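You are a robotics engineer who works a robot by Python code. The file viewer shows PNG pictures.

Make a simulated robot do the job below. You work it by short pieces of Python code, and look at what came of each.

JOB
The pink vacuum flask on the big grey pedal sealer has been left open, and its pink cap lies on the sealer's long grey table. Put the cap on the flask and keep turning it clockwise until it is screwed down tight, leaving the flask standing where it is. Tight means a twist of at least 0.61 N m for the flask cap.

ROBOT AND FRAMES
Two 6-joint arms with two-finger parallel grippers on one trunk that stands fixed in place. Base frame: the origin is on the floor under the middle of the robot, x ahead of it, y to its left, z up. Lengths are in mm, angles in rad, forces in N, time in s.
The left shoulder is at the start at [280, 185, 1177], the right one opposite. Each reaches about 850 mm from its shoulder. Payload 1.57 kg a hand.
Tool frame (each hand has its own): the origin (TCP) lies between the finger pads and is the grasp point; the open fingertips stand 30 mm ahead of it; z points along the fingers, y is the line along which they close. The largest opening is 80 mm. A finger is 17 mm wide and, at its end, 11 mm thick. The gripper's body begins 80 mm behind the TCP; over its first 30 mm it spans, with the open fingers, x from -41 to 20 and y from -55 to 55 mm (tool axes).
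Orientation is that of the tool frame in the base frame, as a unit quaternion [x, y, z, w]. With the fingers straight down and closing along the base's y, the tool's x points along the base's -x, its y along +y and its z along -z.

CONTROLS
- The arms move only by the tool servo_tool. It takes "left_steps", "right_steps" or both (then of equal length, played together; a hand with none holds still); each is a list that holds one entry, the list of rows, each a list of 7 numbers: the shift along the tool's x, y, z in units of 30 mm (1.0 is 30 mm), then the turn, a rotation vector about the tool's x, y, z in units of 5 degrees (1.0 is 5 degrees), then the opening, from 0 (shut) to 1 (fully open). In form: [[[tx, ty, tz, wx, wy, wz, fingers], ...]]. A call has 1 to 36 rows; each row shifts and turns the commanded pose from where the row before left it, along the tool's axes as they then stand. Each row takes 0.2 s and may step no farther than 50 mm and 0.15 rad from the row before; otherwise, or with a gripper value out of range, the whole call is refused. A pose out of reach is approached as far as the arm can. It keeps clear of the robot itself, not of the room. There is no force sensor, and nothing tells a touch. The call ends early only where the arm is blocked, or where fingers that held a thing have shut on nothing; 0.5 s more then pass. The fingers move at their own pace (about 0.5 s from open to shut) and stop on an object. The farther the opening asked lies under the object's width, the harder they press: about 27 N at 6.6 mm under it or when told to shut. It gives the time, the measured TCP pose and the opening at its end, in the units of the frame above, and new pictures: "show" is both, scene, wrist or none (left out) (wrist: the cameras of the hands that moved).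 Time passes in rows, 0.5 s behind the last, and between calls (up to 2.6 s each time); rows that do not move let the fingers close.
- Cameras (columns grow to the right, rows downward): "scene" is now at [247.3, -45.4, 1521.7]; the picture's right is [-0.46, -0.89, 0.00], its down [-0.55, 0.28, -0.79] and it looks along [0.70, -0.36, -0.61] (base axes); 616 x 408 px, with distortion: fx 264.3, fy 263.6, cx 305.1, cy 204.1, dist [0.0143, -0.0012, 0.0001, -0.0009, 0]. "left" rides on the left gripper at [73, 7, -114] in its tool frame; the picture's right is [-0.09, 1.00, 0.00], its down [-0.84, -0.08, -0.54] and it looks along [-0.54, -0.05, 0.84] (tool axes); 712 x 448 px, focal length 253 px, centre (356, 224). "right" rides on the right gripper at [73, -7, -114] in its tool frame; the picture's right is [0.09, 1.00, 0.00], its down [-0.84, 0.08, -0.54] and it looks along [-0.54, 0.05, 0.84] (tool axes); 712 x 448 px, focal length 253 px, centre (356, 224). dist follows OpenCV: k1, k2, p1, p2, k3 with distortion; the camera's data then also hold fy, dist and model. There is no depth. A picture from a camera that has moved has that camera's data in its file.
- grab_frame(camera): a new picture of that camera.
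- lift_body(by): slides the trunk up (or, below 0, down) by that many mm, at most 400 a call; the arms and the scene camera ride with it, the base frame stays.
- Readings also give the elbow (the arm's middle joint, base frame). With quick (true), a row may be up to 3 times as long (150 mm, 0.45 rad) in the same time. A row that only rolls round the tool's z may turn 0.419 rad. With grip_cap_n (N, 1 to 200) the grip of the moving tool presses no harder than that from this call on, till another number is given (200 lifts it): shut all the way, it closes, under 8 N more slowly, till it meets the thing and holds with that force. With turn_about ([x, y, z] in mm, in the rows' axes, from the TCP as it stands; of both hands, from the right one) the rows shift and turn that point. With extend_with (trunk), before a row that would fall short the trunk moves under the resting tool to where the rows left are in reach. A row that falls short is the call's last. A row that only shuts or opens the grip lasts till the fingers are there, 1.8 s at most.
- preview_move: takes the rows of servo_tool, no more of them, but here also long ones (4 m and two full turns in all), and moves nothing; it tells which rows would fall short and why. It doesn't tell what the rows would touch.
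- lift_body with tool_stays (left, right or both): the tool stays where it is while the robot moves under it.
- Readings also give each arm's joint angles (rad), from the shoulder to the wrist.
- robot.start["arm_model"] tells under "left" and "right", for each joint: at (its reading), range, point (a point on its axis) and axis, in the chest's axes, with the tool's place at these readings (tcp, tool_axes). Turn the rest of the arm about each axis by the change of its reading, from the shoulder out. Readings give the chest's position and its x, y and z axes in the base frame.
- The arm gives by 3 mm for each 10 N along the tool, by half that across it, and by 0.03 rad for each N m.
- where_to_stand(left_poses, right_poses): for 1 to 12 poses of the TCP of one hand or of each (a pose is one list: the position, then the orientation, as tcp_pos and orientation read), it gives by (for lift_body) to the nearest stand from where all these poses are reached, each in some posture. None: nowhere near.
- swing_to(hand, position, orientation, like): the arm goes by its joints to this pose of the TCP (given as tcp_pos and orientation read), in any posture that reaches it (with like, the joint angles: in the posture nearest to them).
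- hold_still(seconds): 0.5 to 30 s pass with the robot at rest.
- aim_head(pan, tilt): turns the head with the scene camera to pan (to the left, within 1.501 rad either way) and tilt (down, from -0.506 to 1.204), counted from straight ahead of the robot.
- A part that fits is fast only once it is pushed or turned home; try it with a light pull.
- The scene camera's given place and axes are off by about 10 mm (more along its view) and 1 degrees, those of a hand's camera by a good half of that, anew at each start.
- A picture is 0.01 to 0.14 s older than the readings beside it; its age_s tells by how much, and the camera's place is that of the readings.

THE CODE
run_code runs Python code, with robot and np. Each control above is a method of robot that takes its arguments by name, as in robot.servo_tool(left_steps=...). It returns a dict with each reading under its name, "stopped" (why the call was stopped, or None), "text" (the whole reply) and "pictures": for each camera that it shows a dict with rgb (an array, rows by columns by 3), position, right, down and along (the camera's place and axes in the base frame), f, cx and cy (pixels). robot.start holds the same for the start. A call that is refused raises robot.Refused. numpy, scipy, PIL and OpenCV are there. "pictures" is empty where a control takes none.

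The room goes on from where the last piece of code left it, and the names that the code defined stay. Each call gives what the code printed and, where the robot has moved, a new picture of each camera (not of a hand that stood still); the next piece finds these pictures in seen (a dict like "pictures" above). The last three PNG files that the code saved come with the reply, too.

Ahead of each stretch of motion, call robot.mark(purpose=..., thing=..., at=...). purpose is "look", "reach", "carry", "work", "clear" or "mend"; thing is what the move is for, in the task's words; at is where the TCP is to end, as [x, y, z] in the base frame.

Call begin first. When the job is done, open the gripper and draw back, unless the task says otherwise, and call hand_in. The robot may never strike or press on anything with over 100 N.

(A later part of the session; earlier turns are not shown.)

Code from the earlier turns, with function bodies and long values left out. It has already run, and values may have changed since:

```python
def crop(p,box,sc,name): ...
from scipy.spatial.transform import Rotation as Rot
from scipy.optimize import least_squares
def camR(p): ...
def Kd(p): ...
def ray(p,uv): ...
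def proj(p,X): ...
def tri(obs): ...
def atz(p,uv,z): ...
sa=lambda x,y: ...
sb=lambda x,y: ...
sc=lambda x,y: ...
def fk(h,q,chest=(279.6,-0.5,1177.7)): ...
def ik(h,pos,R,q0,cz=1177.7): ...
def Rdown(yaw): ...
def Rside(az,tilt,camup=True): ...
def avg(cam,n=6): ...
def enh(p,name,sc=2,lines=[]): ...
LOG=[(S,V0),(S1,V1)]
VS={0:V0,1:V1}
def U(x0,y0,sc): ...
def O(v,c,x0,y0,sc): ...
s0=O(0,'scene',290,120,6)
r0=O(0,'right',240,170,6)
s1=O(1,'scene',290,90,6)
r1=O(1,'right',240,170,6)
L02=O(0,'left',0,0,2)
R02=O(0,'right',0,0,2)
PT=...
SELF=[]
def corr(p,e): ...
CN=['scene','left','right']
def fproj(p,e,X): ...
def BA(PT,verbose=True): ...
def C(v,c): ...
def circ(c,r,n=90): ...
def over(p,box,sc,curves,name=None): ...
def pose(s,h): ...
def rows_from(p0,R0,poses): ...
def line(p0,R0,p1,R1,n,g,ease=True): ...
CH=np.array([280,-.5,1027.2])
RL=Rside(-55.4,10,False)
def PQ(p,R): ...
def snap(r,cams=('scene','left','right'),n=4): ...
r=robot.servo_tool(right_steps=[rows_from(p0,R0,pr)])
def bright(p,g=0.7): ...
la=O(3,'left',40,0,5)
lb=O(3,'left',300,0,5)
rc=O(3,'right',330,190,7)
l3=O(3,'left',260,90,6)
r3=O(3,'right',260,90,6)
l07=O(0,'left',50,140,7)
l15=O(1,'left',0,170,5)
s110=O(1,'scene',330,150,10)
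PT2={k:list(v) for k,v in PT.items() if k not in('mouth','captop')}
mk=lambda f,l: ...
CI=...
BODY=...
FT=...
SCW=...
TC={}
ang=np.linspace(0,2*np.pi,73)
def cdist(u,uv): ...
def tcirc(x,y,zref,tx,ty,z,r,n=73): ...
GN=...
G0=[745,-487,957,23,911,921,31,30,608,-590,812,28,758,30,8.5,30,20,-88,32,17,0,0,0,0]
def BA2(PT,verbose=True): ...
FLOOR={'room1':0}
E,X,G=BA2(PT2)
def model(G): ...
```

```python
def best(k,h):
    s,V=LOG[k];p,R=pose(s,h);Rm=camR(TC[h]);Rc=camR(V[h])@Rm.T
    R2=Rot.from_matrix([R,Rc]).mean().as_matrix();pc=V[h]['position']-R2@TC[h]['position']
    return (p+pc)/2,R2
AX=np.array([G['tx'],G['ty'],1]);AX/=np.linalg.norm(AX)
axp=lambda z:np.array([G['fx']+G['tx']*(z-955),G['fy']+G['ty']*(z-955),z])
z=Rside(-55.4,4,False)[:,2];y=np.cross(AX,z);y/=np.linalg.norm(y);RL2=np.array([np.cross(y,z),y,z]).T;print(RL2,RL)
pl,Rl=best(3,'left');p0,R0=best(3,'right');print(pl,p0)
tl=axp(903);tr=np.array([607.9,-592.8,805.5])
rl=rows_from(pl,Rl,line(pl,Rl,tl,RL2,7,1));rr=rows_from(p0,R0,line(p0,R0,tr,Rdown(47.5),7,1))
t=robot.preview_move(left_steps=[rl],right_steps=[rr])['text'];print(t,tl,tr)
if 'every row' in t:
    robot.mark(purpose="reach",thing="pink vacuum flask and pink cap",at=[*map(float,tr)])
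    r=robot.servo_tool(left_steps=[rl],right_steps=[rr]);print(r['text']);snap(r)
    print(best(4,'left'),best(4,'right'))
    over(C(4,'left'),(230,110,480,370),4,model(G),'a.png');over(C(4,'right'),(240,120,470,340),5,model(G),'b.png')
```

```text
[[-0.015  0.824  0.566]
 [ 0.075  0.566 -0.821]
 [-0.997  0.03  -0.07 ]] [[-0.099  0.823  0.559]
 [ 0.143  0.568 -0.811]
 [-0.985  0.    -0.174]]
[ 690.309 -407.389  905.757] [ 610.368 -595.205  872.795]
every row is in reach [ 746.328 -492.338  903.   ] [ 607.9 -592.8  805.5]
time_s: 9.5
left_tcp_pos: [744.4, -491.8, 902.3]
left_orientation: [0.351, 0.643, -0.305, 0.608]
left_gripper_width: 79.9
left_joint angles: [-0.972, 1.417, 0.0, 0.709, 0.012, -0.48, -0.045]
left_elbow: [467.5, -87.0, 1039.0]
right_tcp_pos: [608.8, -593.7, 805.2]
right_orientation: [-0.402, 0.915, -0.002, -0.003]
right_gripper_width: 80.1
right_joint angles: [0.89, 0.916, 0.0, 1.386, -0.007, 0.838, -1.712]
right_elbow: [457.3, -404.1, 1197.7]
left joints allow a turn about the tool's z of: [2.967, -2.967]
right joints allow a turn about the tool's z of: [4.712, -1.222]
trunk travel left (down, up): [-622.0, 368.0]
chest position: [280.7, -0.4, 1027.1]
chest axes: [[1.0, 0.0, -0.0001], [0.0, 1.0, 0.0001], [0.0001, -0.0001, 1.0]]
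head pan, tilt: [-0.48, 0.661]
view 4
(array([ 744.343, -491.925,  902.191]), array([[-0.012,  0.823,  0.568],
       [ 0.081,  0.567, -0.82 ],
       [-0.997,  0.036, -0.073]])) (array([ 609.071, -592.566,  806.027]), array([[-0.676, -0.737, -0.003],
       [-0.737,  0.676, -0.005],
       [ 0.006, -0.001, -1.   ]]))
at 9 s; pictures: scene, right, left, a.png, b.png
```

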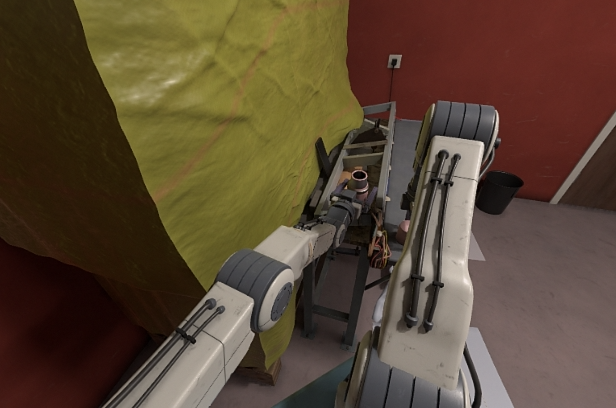

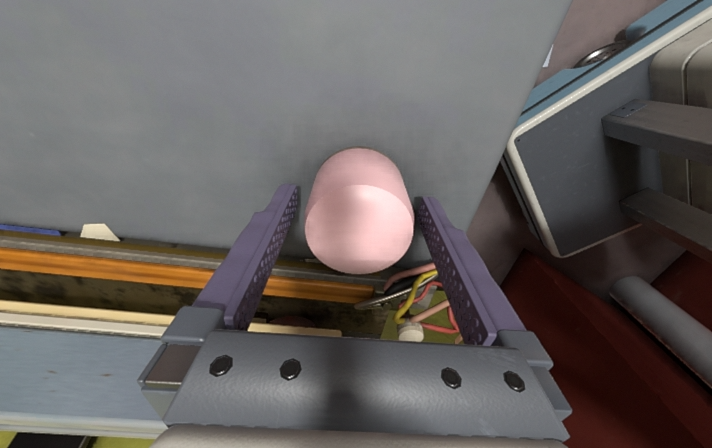

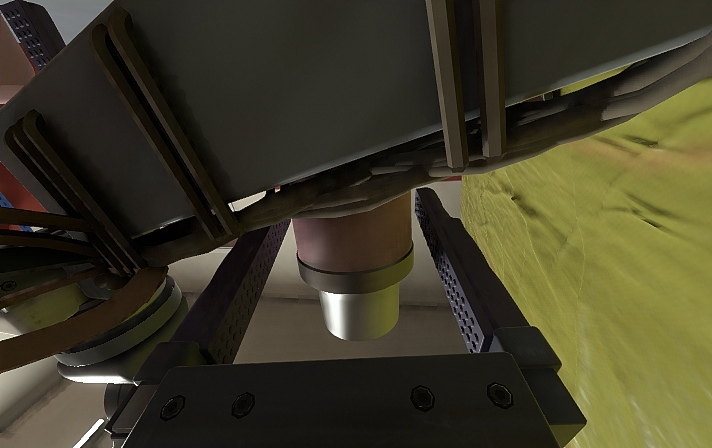

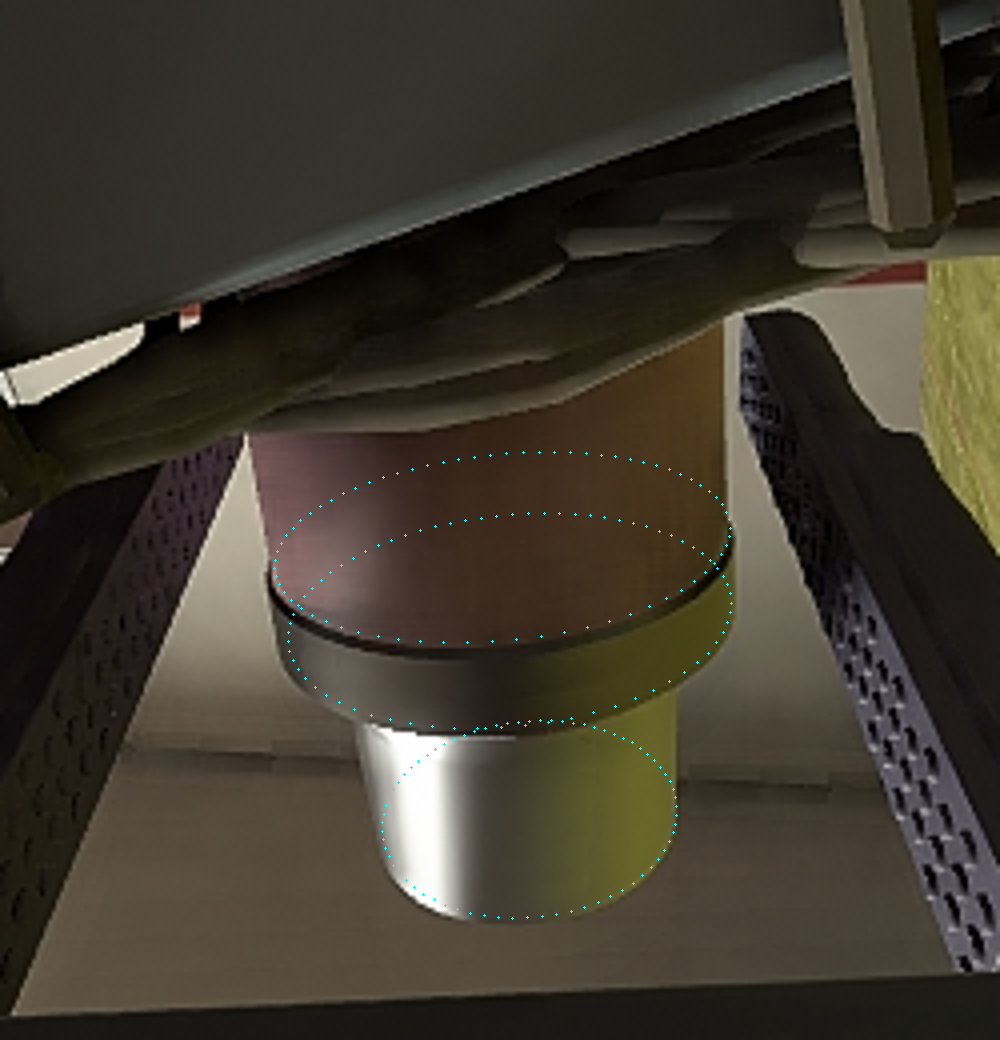

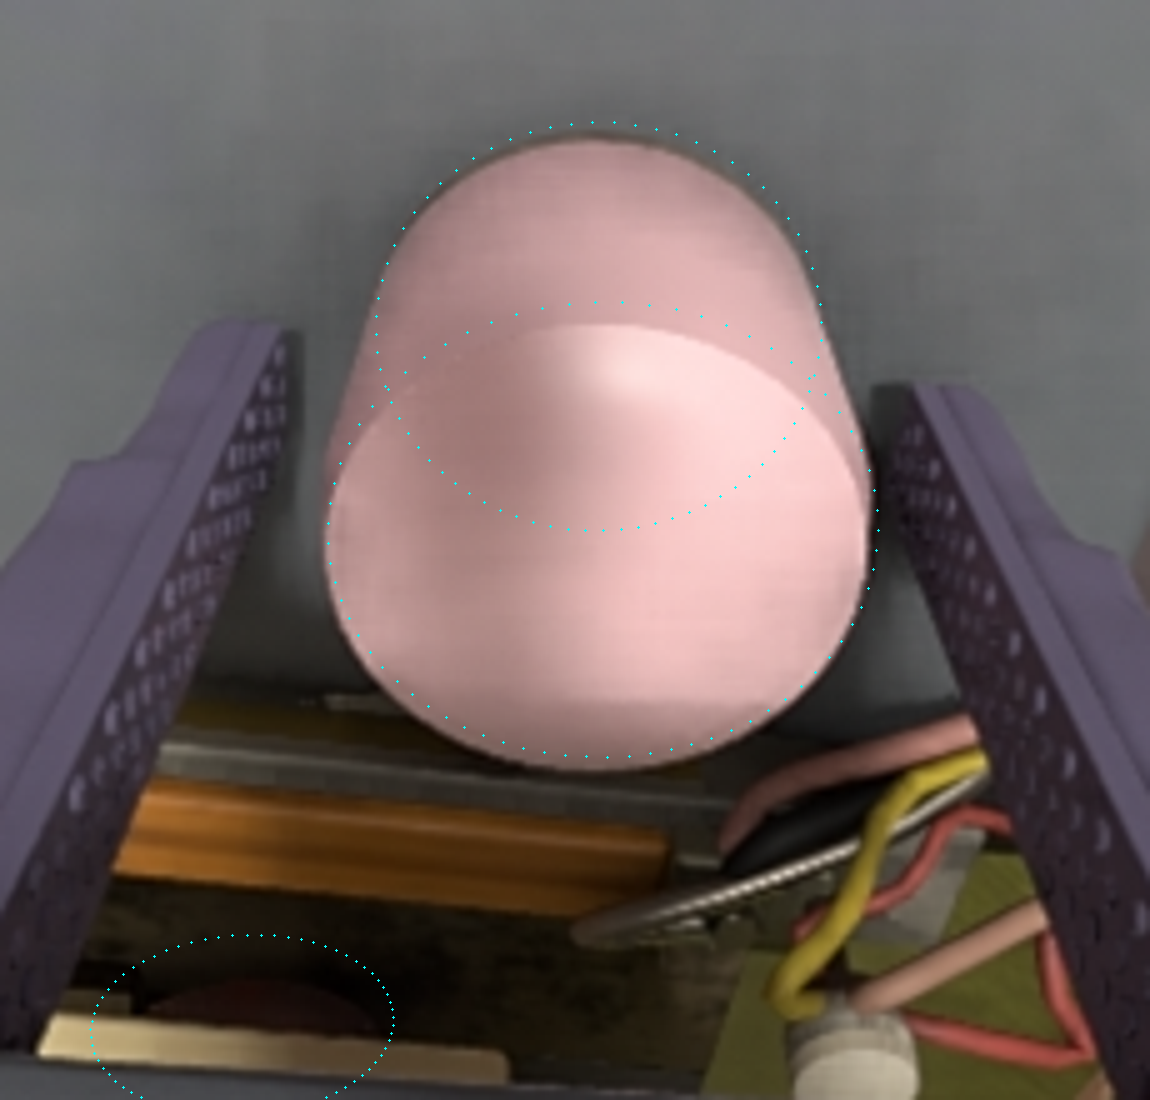

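```python
l4=O(4,'left',230,110,4);r4=O(4,'right',240,120,5)
m4=mk(l4,[(385,850),(410,893),(460,917),(520,921),(580,912),(640,882),(674,830)])
rb4=mk(l4,[(268,578),(300,623),(370,650),(460,660),(560,650),(650,621),(715,578),(734,535)])
rt4=mk(l4,[(283,662),(320,703),(400,731),(490,737),(590,724),(670,693),(730,630)])
ct4=mk(r4,[(325,545),(360,430),(450,358),(600,323),(720,347),(820,422),(868,530),(840,645),(750,735),(590,771),(450,738),(355,650)])
cb4=mk(r4,[(395,255),(450,183),(520,148),(590,138),(670,152),(750,197),(800,265)])
CI['mouth']+=m4;CI['ringb']+=rb4;CI['ringt']+=rt4;CI['ct']+=ct4;CI['cb']+=cb4
b4=mk(l4,[(248,440),(270,560),(724,330),(728,505)]);BODY+=b4
PT2['knob']+=[r4(858,1082)];PT2['yel']+=[r4(783,992)]
E,X,G=BA2(PT2,False)
def intool(h,obs,x0,tilt0,tsig):
    # obs: list of (points, dz along axis, r); returns point + axis in the tool frame
    def f(x):
        a=tilt0+x[3:6];a=a/np.linalg.norm(a);e1=np.cross(a,[0,1,0]);e1/=np.linalg.norm(e1);e2=np.cross(a,e1);res=list(x[3:6]/tsig)
        for pts,dz,rr_ in obs:
            u=fproj(TC[h],E[h],x[:3]+a*dz+rr_*(np.outer(np.cos(ang),e1)+np.outer(np.sin(ang),e2)))
            res+=[cdist(u,uv)/.5 for _,_,uv in pts]
        return res
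    s=least_squares(f,np.r_[x0,0,0,0]);a=tilt0+s.x[3:];return s.x[:3],a/np.linalg.norm(a),np.abs(s.fun).max()
AX=np.array([G['tx'],G['ty'],1]);AX/=np.linalg.norm(AX)
pl,Rl=best(4,'left');p0,R0=best(4,'right')
print('flask in left',Rl.T@(axp(903)-pl),Rl.T@AX)
print(intool('left',[(m4,(G['zm']-903)/AX[2],G['rm']),(rb4,(G['zrb']-903)/AX[2],G['rr']),(rt4,(G['zrt']-903)/AX[2],G['rr'])],np.zeros(3),Rl.T@AX,.01))
print('cap in right',R0.T@(np.array([G['cx'],G['cy'],G['zct']])-p0))
print(intool('right',[(ct4,0,G['rct']),(cb4,G['zcb']-G['zct'],G['rcb'])],np.array([0,0,-10.]),R0.T@[0,0,1],.005))
```

```text
scene [ 5.745  7.579  5.657 -0.009  0.003  0.014] [2.821 2.943 3.506 0.004 0.004 0.004]
left [ 3.046 -2.952 -0.808 -0.001  0.001 -0.007] [0.282 0.815 0.684 0.003 0.002 0.002]
right [-2.175 -0.99  -6.219 -0.006  0.002 -0.01 ] [0.306 0.81  0.724 0.003 0.002 0.002]
fx=740.606±0.571, fy=-486.726±0.807, zm=956.954±0.768, rm=22.608±0.261, zrb=910.992±0.769, zrt=921.402±0.778, rr=31.673±0.197, rb=30.913±0.204, cx=608.642±0.540, cy=-592.648±0.656, zct=816.599±0.712, rct=28.574±0.183, zcb=765.148±1.001, rcb=30.745±0.398, w=7.828±0.233, ztip=27.408±1.131, xs=19.740±1.157, zs=-89.692±1.022, ya=32.706±0.699, yb=17.905±0.409, tx=-0.111±0.005, ty=0.108±0.007, ux=0.001±0.006, uy=0.004±0.006
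flask in left [-0.864  1.478  1.432] [-0.975  0.005 -0.222]
(array([-0.973,  1.521,  0.899]), array([-0.976,  0.005, -0.217]), np.float64(1.2010163740090338))
cap in right [  0.414   0.246 -10.57 ]
(array([ 0.393, -0.433, -9.868]), array([ 0.002, -0.001, -1.   ]), np.float64(1.3562458701097542))
at 9 s; pictures: none, as the robot has not moved
```

```python
robot.mark(purpose="reach",thing="pink vacuum flask and pink cap",at=[608.6,-592.6,806])
Z=[0.]*6
r=robot.servo_tool(left_steps=[[[-.5/30,1.5/30,1/30,0,0,0,.92],Z+[.83],Z+[.75],Z+[0]]],right_steps=[[Z+[.92],Z+[.83],Z+[.75],Z+[0]]]);print(r['text']);snap(r)
print(best(5,'left'),best(5,'right'))
over(C(5,'left'),(230,110,480,370),4,model(G),'a.png');over(C(5,'right'),(240,120,470,340),5,model(G),'b.png')
```

```text
time_s: 10.8
left_tcp_pos: [747.5, -492.8, 904.9]
left_orientation: [0.352, 0.643, -0.304, 0.609]
left_gripper_width: 61.9
left_joint angles: [-0.969, 1.424, 0.0, 0.688, 0.003, -0.468, -0.04]
left_elbow: [468.0, -87.9, 1038.3]
right_tcp_pos: [609.1, -594.1, 805.1]
right_orientation: [-0.402, 0.915, -0.002, -0.003]
right_gripper_width: 61.6
right_joint angles: [0.89, 0.918, 0.0, 1.382, -0.007, 0.84, -1.712]
right_elbow: [457.0, -403.4, 1195.6]
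left joints allow a turn about the tool's z of: [2.967, -2.967]
right joints allow a turn about the tool's z of: [4.712, -1.222]
trunk travel left (down, up): [-622.0, 368.0]
chest position: [280.7, -0.4, 1027.1]
chest axes: [[1.0, 0.0, -0.0001], [0.0, 1.0, 0.0001], [0.0001, -0.0001, 1.0]]
head pan, tilt: [-0.48, 0.661]
view 5
(array([ 747.112, -492.418,  903.452]), array([[-0.012,  0.823,  0.568],
       [ 0.082,  0.566, -0.82 ],
       [-0.997,  0.036, -0.074]])) (array([ 609.365, -592.957,  805.88 ]), array([[-0.676, -0.737, -0.003],
       [-0.737,  0.676, -0.005],
       [ 0.006, -0.001, -1.   ]]))
at 11 s; pictures: scene, right, left, a.png, b.png
```

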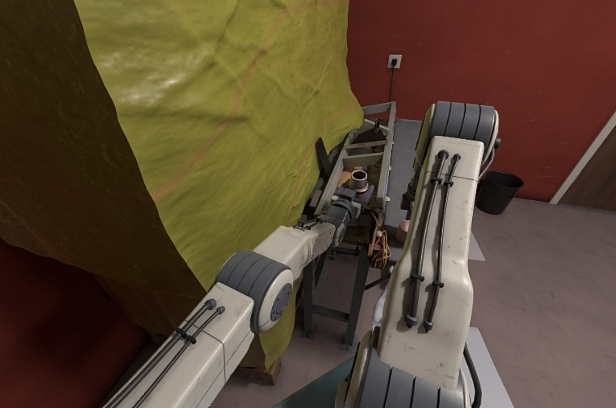

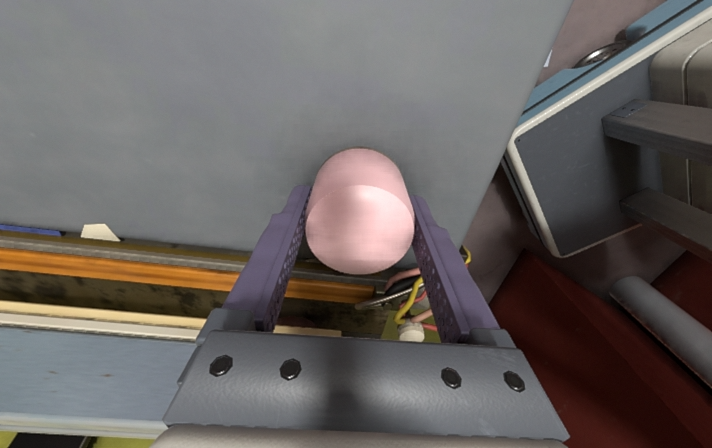

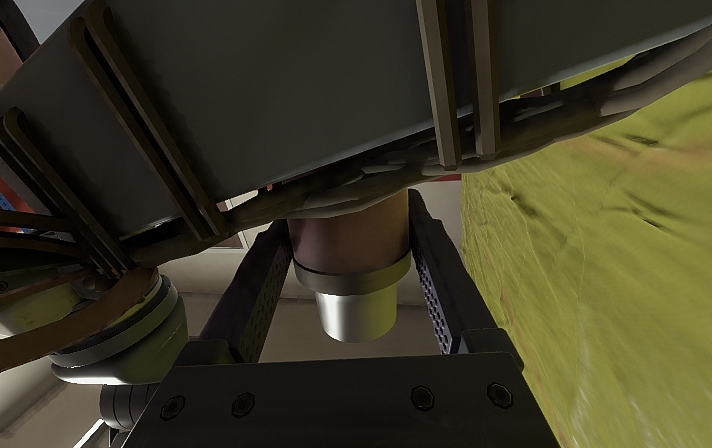

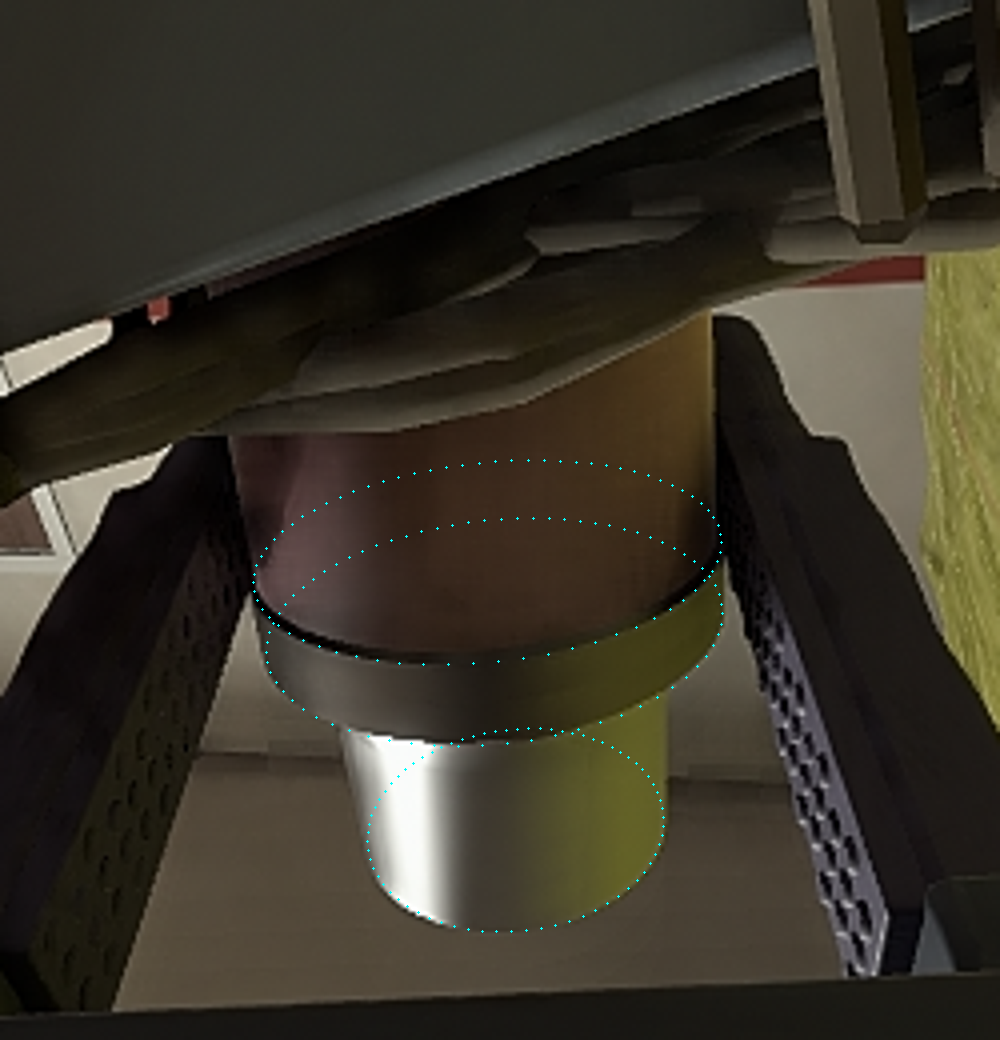

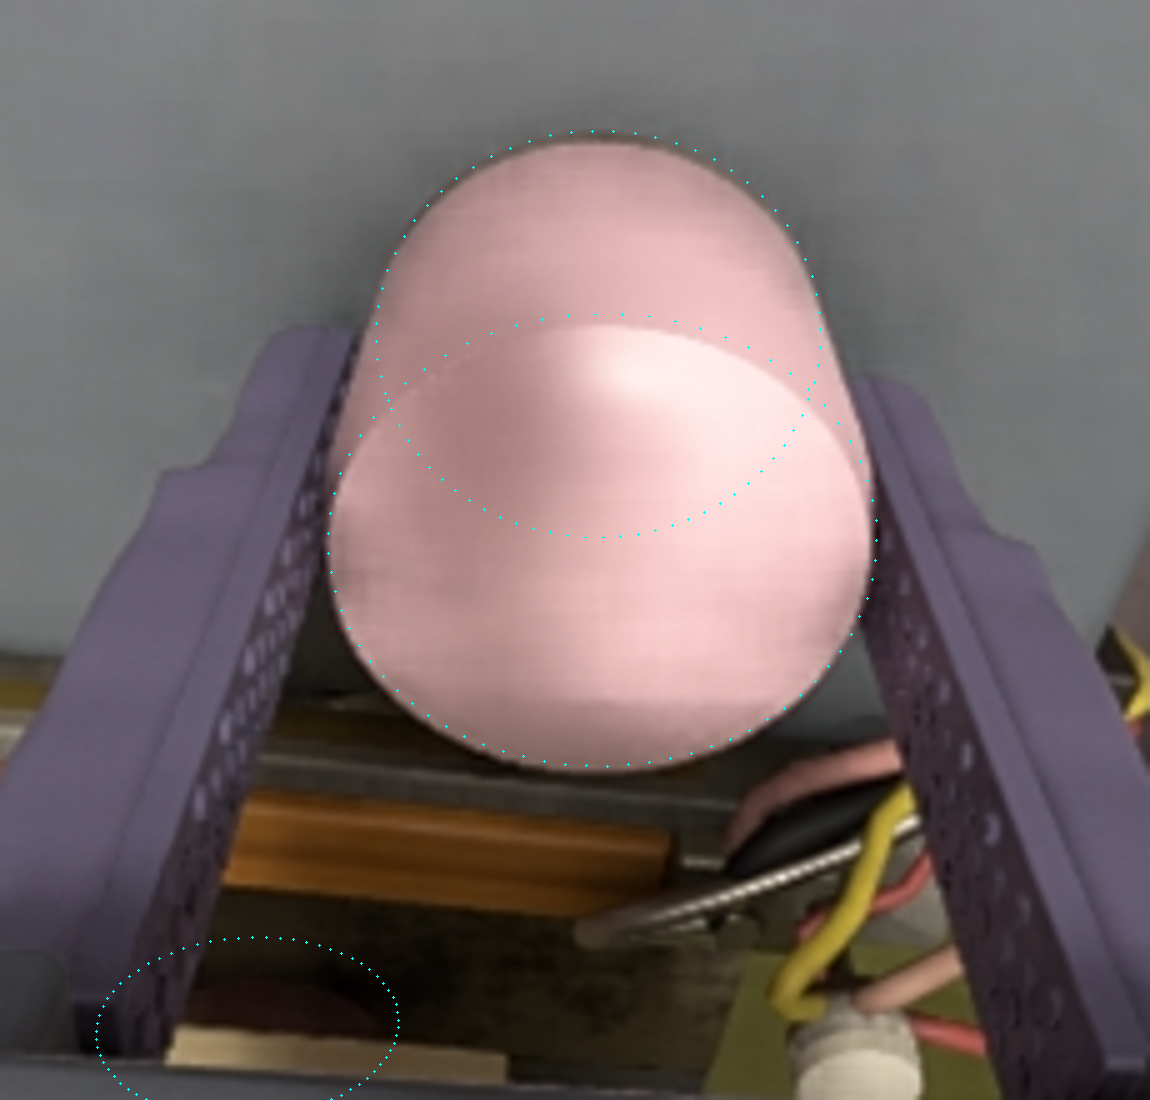

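```python
def Rax(yaw,ax=None):
    ax=AX if ax is None else ax
    v=np.cross([0,0,1],ax);return Rot.from_rotvec(v/np.linalg.norm(v)*np.arcsin(np.linalg.norm(v))).as_matrix()@Rdown(yaw)
MO=axp(G['zm']);hov=MO+AX*56
for yaw in (130,40,-50,-140,-190):print(ik('right',MO+AX*8,Rax(yaw),[.55,.8,0,1,0,1.3,-.55-np.radians(yaw)],CH[2]))
print(hov,ik('right',hov,Rax(130),[.55,.8,0,1,0,1.3,-2.8],CH[2]))
p0,R0=best(5,'right')
B=[p0,p0+[0,0,205],np.array([635,-570,1032.]),hov]
ss=np.linspace(0,1,200);cv=np.array([(1-s)**3*B[0]+3*s*(1-s)**2*B[1]+3*s*s*(1-s)*B[2]+s**3*B[3] for s in ss]);Ls=np.r_[0,np.cumsum(np.linalg.norm(np.diff(cv,axis=0),axis=1))]
n=16;w=Rot.from_matrix(R0.T@Rax(130)).as_rotvec();path=[]
for i in range(1,n+1):
    s=i/n;e=.3*s+.7*(3*s*s-2*s**3);p=np.array([np.interp(e*Ls[-1],Ls,cv[:,k]) for k in range(3)])
    u=np.clip((i-2)/(n-2),0,1);u=.5*u+.5*(3*u*u-2*u**3)
    path.append((p,R0@Rot.from_rotvec(w*u).as_matrix(),0));print(p.round(),round((p[:2]-[655,-498])@[.676,.737]),round(np.linalg.norm(p[:2]-MO[:2])))
rr=rows_from(p0,R0,path)
t=robot.preview_move(right_steps=[rr+[[0,0,48/30,0,0,0,0]]+[[0,0,0,0,0,16,0]]*4])['text'];print(t)
if 'every row' in t:
    robot.mark(purpose="carry",thing="pink cap",at=[*map(float,MO+AX*8)])
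    r=robot.servo_tool(right_steps=[rr]);print(r['text']);snap(r)
    print(best(6,'right'),Rax(130))
    CT=np.array([.2,-.1,-10.])
    def capc(k):
        p,R=best(k,'right');o=np.c_[np.cos(ang),np.sin(ang),0*ang]
        return [p+(CT+G['rct']*o)@R.T,p+(CT+[0,0,51.4]+G['rcb']*o)@R.T]
    over(C(6,'left'),(230,150,480,400),4,model(G)[:3]+capc(6),'a.png');over(C(6,'right'),(240,80,470,300),5,model(G)[:4]+capc(6),'b.png')
```

```text
(array([ 0.566,  0.671,  0.   ,  1.282, -0.036,  1.039, -2.819]), np.float64(1.87024504754443e-13))
(array([ 0.566,  0.67 ,  0.   ,  1.282, -0.036,  1.039, -1.248]), np.float64(1.4110239797874045e-13))
(array([ 0.566,  0.67 ,  0.   ,  1.283, -0.036,  1.039,  0.323]), np.float64(3.4982734472687674e-13))
(array([ 0.565,  0.67 ,  0.   ,  1.282, -0.036,  1.039,  1.894]), np.float64(5.663537850893446e-13))
(array([ 0.565,  0.67 ,  0.   ,  1.282, -0.036,  1.039,  2.767]), np.float64(3.5991329450549016e-13))
[ 734.241 -480.55  1012.295] (array([ 0.563,  0.612,  0.   ,  1.221, -0.034,  1.159, -2.82 ]), np.float64(2.749243219461067e-13))
[ 609. -593.  815.] -101 169
[ 609. -593.  829.] -101 169
[ 610. -593.  846.] -100 168
[ 610. -592.  868.] -99 167
[ 612. -591.  892.] -98 166
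[ 614. -589.  917.] -95 163
[ 618. -586.  944.] -90 158
[ 624. -580.  971.] -81 149
[ 635. -569.  995.] -66 134
[ 652. -555. 1010.] -44 111
[ 671. -538. 1017.] -19 86
[ 689. -522. 1018.] 5 63
[ 704. -507. 1017.] 26 42
[ 718. -496. 1015.] 44 25
[ 728. -486. 1014.] 58 13
[ 734. -481. 1012.] 66 9
every row is in reach
time_s: 14.6
left_tcp_pos: [747.5, -492.8, 904.9]
left_orientation: [0.352, 0.642, -0.305, 0.609]
left_gripper_width: 61.9
left_joint angles: [-0.969, 1.426, 0.0, 0.686, 0.005, -0.469, -0.04]
left_elbow: [465.5, -86.6, 1040.7]
right_tcp_pos: [734.0, -481.8, 1013.7]
right_orientation: [0.903, -0.422, 0.074, 0.023]
right_gripper_width: 61.6
right_joint angles: [0.569, 0.604, 0.0, 1.225, -0.028, 1.157, -2.826]
right_elbow: [459.9, -301.4, 1276.6]
right joints allow a turn about the tool's z of: [5.76, -0.175]
trunk travel left (down, up): [-622.0, 368.0]
chest position: [280.7, -0.4, 1027.1]
chest axes: [[1.0, 0.0, -0.0001], [0.0, 1.0, 0.0001], [0.0001, -0.0001, 1.0]]
head pan, tilt: [-0.48, 0.661]
view 6
(array([ 733.365, -480.945, 1014.07 ]), array([[ 0.633, -0.766,  0.115],
       [-0.759, -0.643, -0.105],
       [ 0.154, -0.021, -0.988]])) [[ 0.634 -0.765  0.11 ]
 [-0.758 -0.644 -0.107]
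 [ 0.152 -0.016 -0.988]]
at 15 s; pictures: scene, right, a.png, b.png
```

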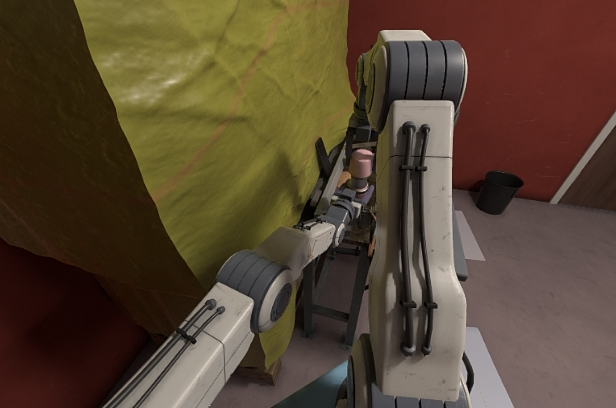

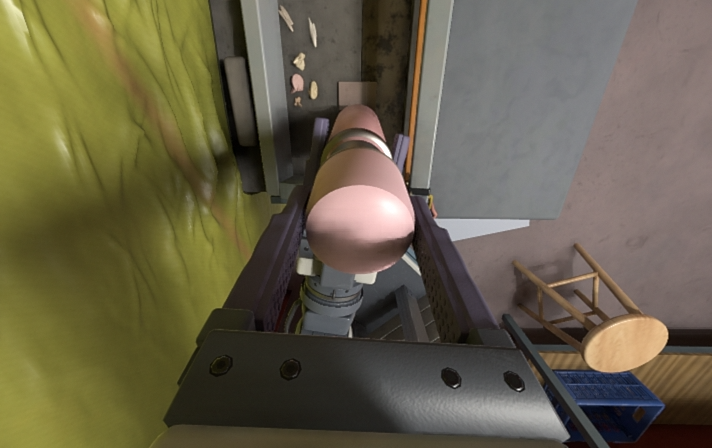

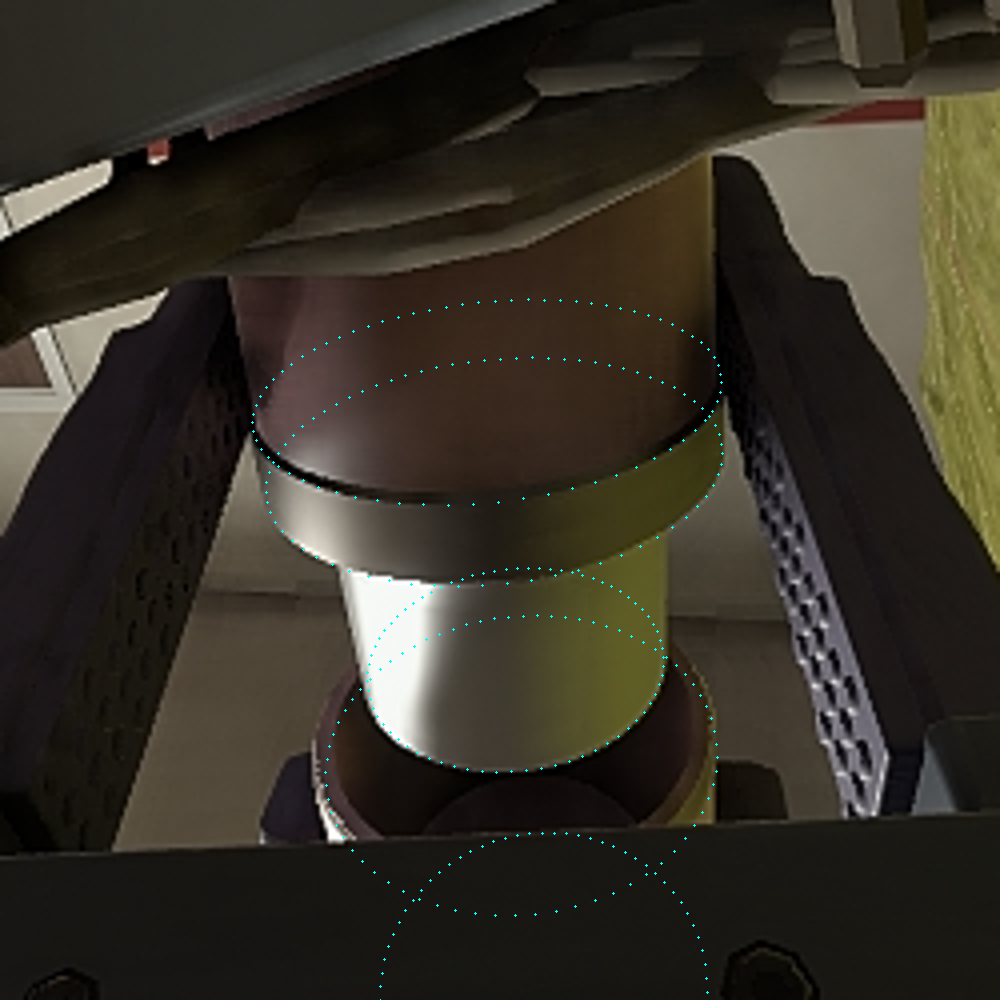

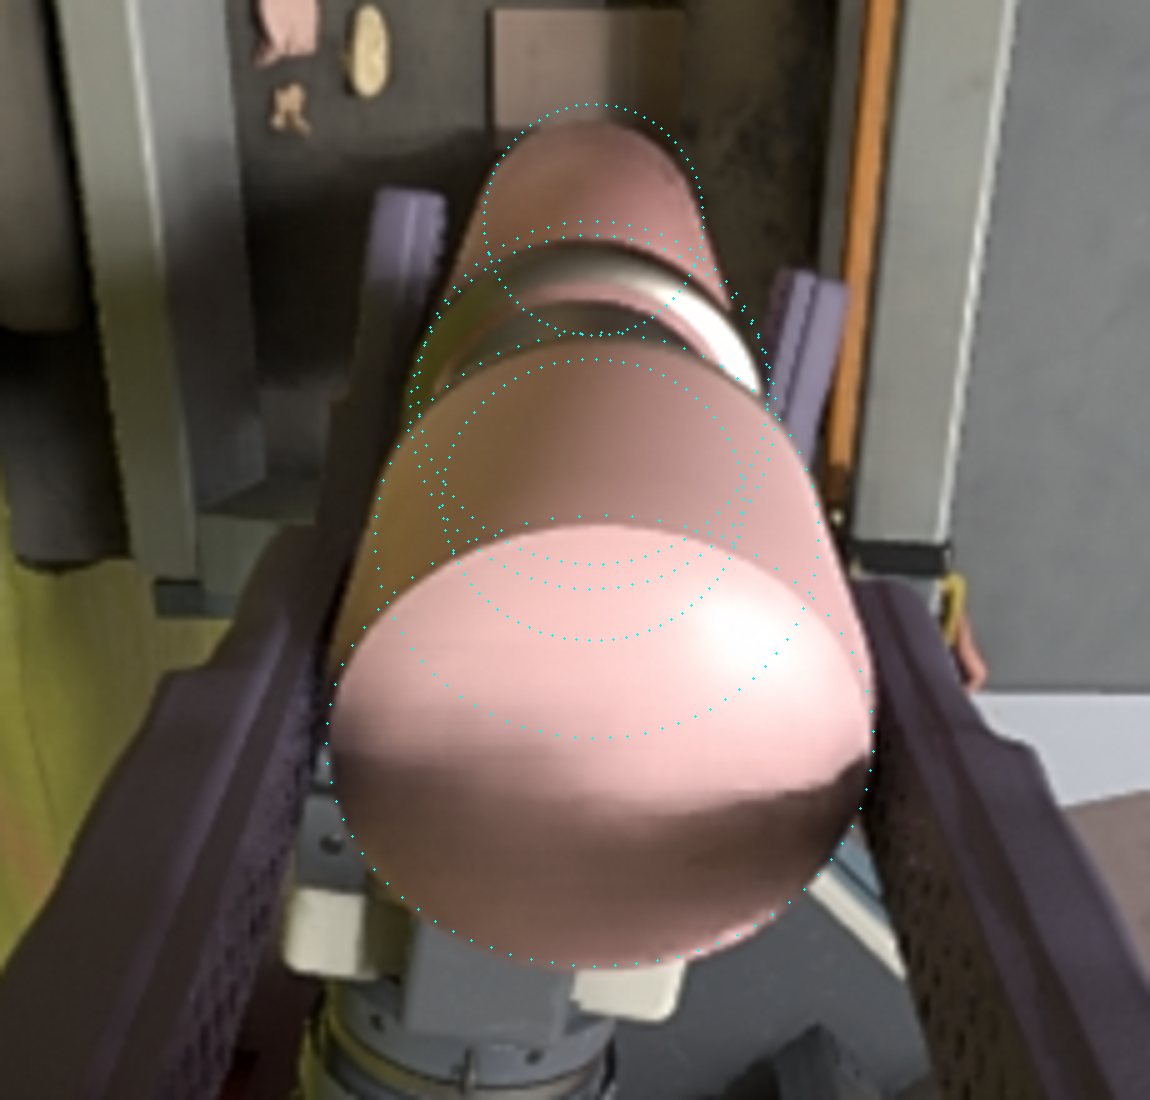

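```python
l6=O(6,'left',230,150,4);r6=O(6,'right',240,80,5)
rb6=mk(r6,[(425,350),(480,280),(540,247),(590,241),(650,255),(710,295),(755,370)])
cb6l=mk(l6,[(355,672),(325,715),(313,760),(322,800),(345,835),(675,648),(700,680),(713,730),(708,780),(690,820)])
cb6=mk(r6,[(395,458),(450,388),(520,350),(590,340),(670,354),(750,398),(802,465)])
ct6=mk(r6,[(328,745),(362,630),(450,560),(600,524),(720,547),(820,620),(871,730),(843,845),(750,938),(590,971),(450,937),(357,850)])
CI['ringb']+=rb6;BODY+=mk(r6,[(478,200),(450,285),(702,205),(728,295)])
R61=O(6,'right',0,0,1)
PT2['chip1']+=[R61(299.5,61)];PT2['chip2']+=[R61(313,33)];PT2['chip3']+=[R61(297.5,82)];PT2['chip4']+=[R61(313.5,90)]
E,X,G=BA2(PT2,False)
AX=np.array([G['tx'],G['ty'],1]);AX/=np.linalg.norm(AX);MO=axp(G['zm'])
pl,Rl=best(6,'left');p0,R0=best(6,'right')
print('cap top in right',intool('right',[(ct6,0,G['rct']),(cb6,G['zcb']-G['zct'],G['rcb'])],np.array([0,0,-10.]),np.array([0,0,-1.]),.005))
print('mouth in right (kinematic)',R0.T@(MO-p0),R0.T@AX,'ring',R0.T@(axp(G['zrb'])-p0))
print('ring in right (seen)',intool('right',[(rb6,0,G['rr'])],R0.T@(axp(G['zrb'])-p0),R0.T@AX,.003))
cbl=intool('left',[(cb6l,0,G['rcb'])],Rl.T@(p0+R0@[0,0,41.4]-pl),Rl.T@AX,.003);print(cbl,'cap bottom seen by left, in right tool',R0.T@(pl+Rl@cbl[0]-p0))
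over(bright(C(6,'left')),(280,280,440,380),7,model(G)[:3]+capc(6),'a.png');over(C(6,'right'),(290,70,430,190),8,model(G)[:4]+capc(6),'b.png');over(C(6,'scene'),(330,130,400,220),12,model(G)[:3]+capc(6),'c.png')
```

```text
scene [ 6.177  7.435  5.892 -0.01   0.002  0.014] [2.79  2.861 3.462 0.003 0.003 0.004]
left [ 2.939 -2.754 -1.257 -0.001  0.003 -0.006] [0.275 0.743 0.68  0.002 0.002 0.002]
right [-2.244 -0.834 -6.691 -0.005  0.004 -0.01 ] [0.298 0.741 0.723 0.002 0.002 0.002]
fx=739.891±0.543, fy=-485.430±0.688, zm=957.189±0.746, rm=22.270±0.237, zrb=911.613±0.734, zrt=921.933±0.747, rr=31.478±0.185, rb=30.989±0.172, cx=608.635±0.527, cy=-592.241±0.624, zct=816.564±0.745, rct=28.669±0.178, zcb=765.107±1.033, rcb=30.953±0.414, w=7.836±0.236, ztip=27.065±1.103, xs=19.968±1.152, zs=-90.236±0.987, ya=32.631±0.681, yb=17.865±0.397, tx=-0.119±0.004, ty=0.118±0.006, ux=0.001±0.007, uy=0.002±0.006
cap top in right (array([ 0.096, -0.004, -9.861]), array([ 0.003, -0.002, -1.   ]), np.float64(1.5913659191556555))
mouth in right (kinematic) [-1.604 -0.898 57.351] [-0.01  -0.005 -1.   ] ring [ -1.14   -0.645 103.557]
ring in right (seen) (array([ -2.728,  -0.89 , 104.876]), array([-0.01 , -0.006, -1.   ]), np.float64(0.6479940127983614))
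(array([-65.297,  -0.944, -16.45 ]), array([-0.973,  0.004, -0.233]), np.float64(1.9248863248861334)) cap bottom seen by left, in right tool [-1.198  0.018 44.687]
at 15 s; pictures: a.png, b.png, c.png
```

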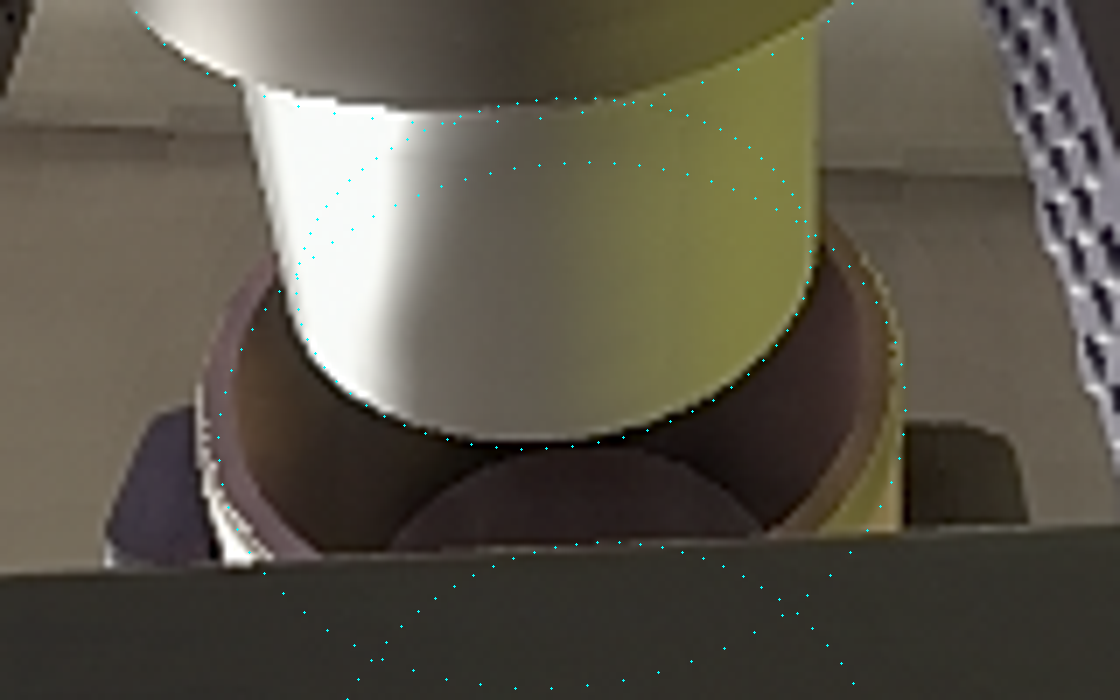

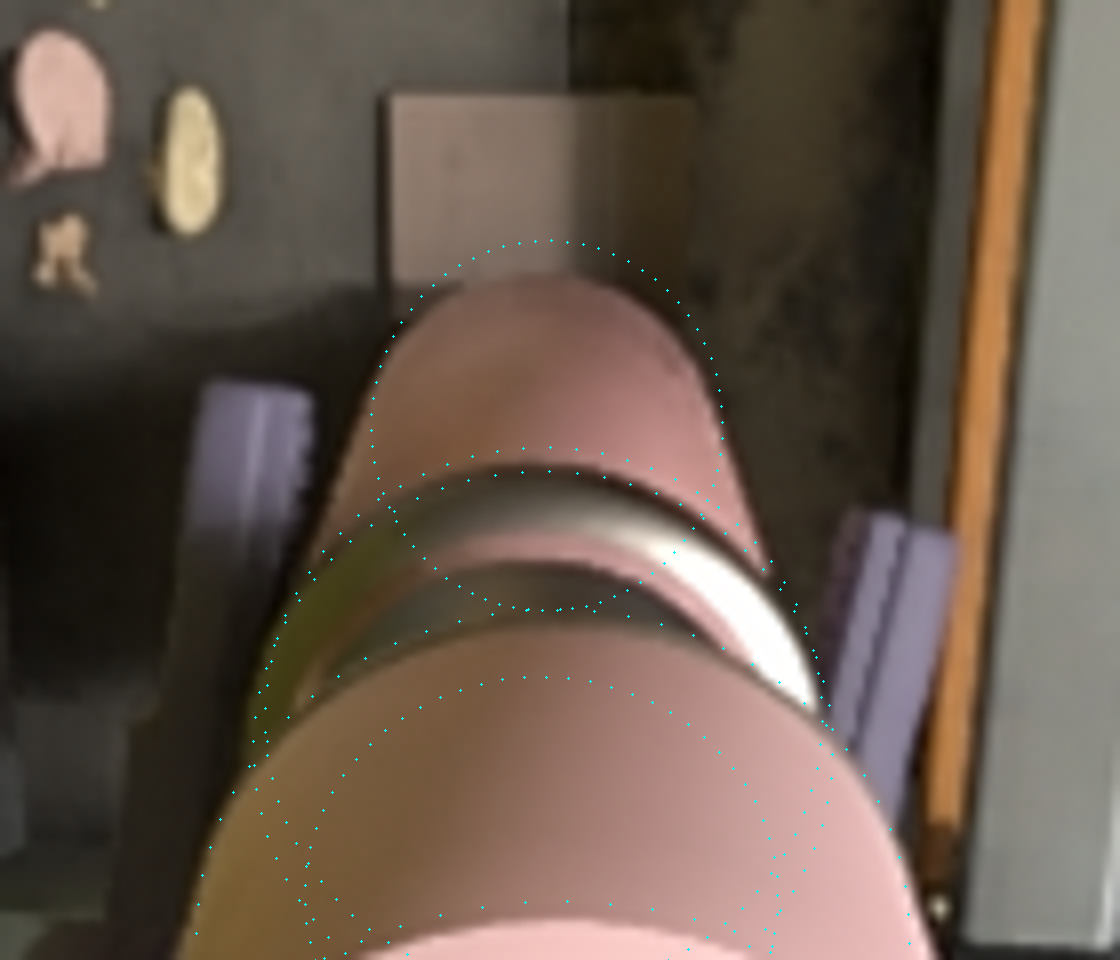

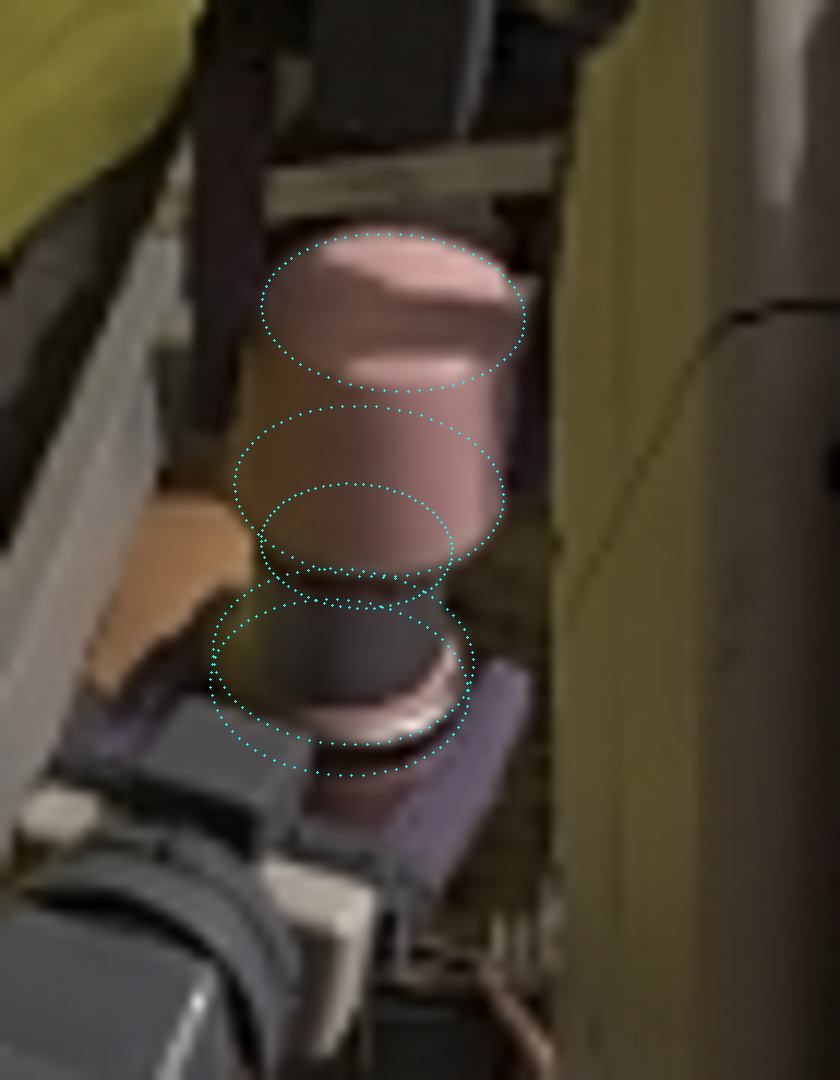

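```python
Rt=R0@Rot.from_rotvec([-.004,.007,0]).as_matrix()
path=[(p0+R0@np.array([-2.2*min(1,z/10)+.007*z*0.7,-1.0*min(1,z/10)+.003*z,z]),Rt if z>5 else R0@Rot.from_rotvec([-.002,.0035,0]).as_matrix(),0) for z in (4,11,19,27,34,39,42)]
r=robot.servo_tool(right_steps=[rows_from(p0,R0,path)]);print(r['text']);snap(r)
cmdp,cmdR=path[-1][:2]
def rep(k):
    p,R=best(k,'right');print('meas-cmd (tool)',cmdR.T@(p-cmdp),Rot.from_matrix(cmdR.T@R).as_rotvec(),'h',(p-MO)@AX,'lat',(p-MO)-AX*((p-MO)@AX))
    p,R=best(k,'left');p5,R5=best(6,'left');print('left moved',p-p5,Rot.from_matrix(R@R5.T).as_rotvec())
    over(bright(C(k,'left')),(270,230,440,370),7,model(G)[1:3]+capc(k)[1:],'a.png');over(C(k,'right'),(280,100,440,230),7,model(G)[1:3]+capc(k)[1:],'b.png')
rep(7)
```

```text
time_s: 16.4
left_tcp_pos: [747.5, -492.9, 904.9]
left_orientation: [0.352, 0.642, -0.305, 0.609]
left_gripper_width: 61.9
left_joint angles: [-0.969, 1.426, 0.0, 0.686, 0.005, -0.468, -0.04]
left_elbow: [465.5, -86.6, 1040.7]
right_tcp_pos: [737.7, -484.0, 971.8]
right_orientation: [0.903, -0.422, 0.077, 0.027]
right_gripper_width: 61.6
right_joint angles: [0.564, 0.644, 0.0, 1.3, -0.04, 1.035, -2.813]
right_elbow: [471.3, -306.1, 1269.5]
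right joints allow a turn about the tool's z of: [5.76, -0.175]
trunk travel left (down, up): [-622.0, 368.0]
chest position: [280.7, -0.4, 1027.1]
chest axes: [[1.0, 0.0, -0.0001], [0.0, 1.0, 0.0001], [0.0001, -0.0001, 1.0]]
head pan, tilt: [-0.48, 0.661]
view 7
meas-cmd (tool) [-0.517  0.772 -0.297] [-0.001  0.002 -0.001] h 15.650934913064347 lat [-1.149  0.004 -0.137]
left moved [-0.006 -0.065 -0.019] [ 0. -0. -0.]
at 16 s; pictures: scene, right, a.png, b.png
```

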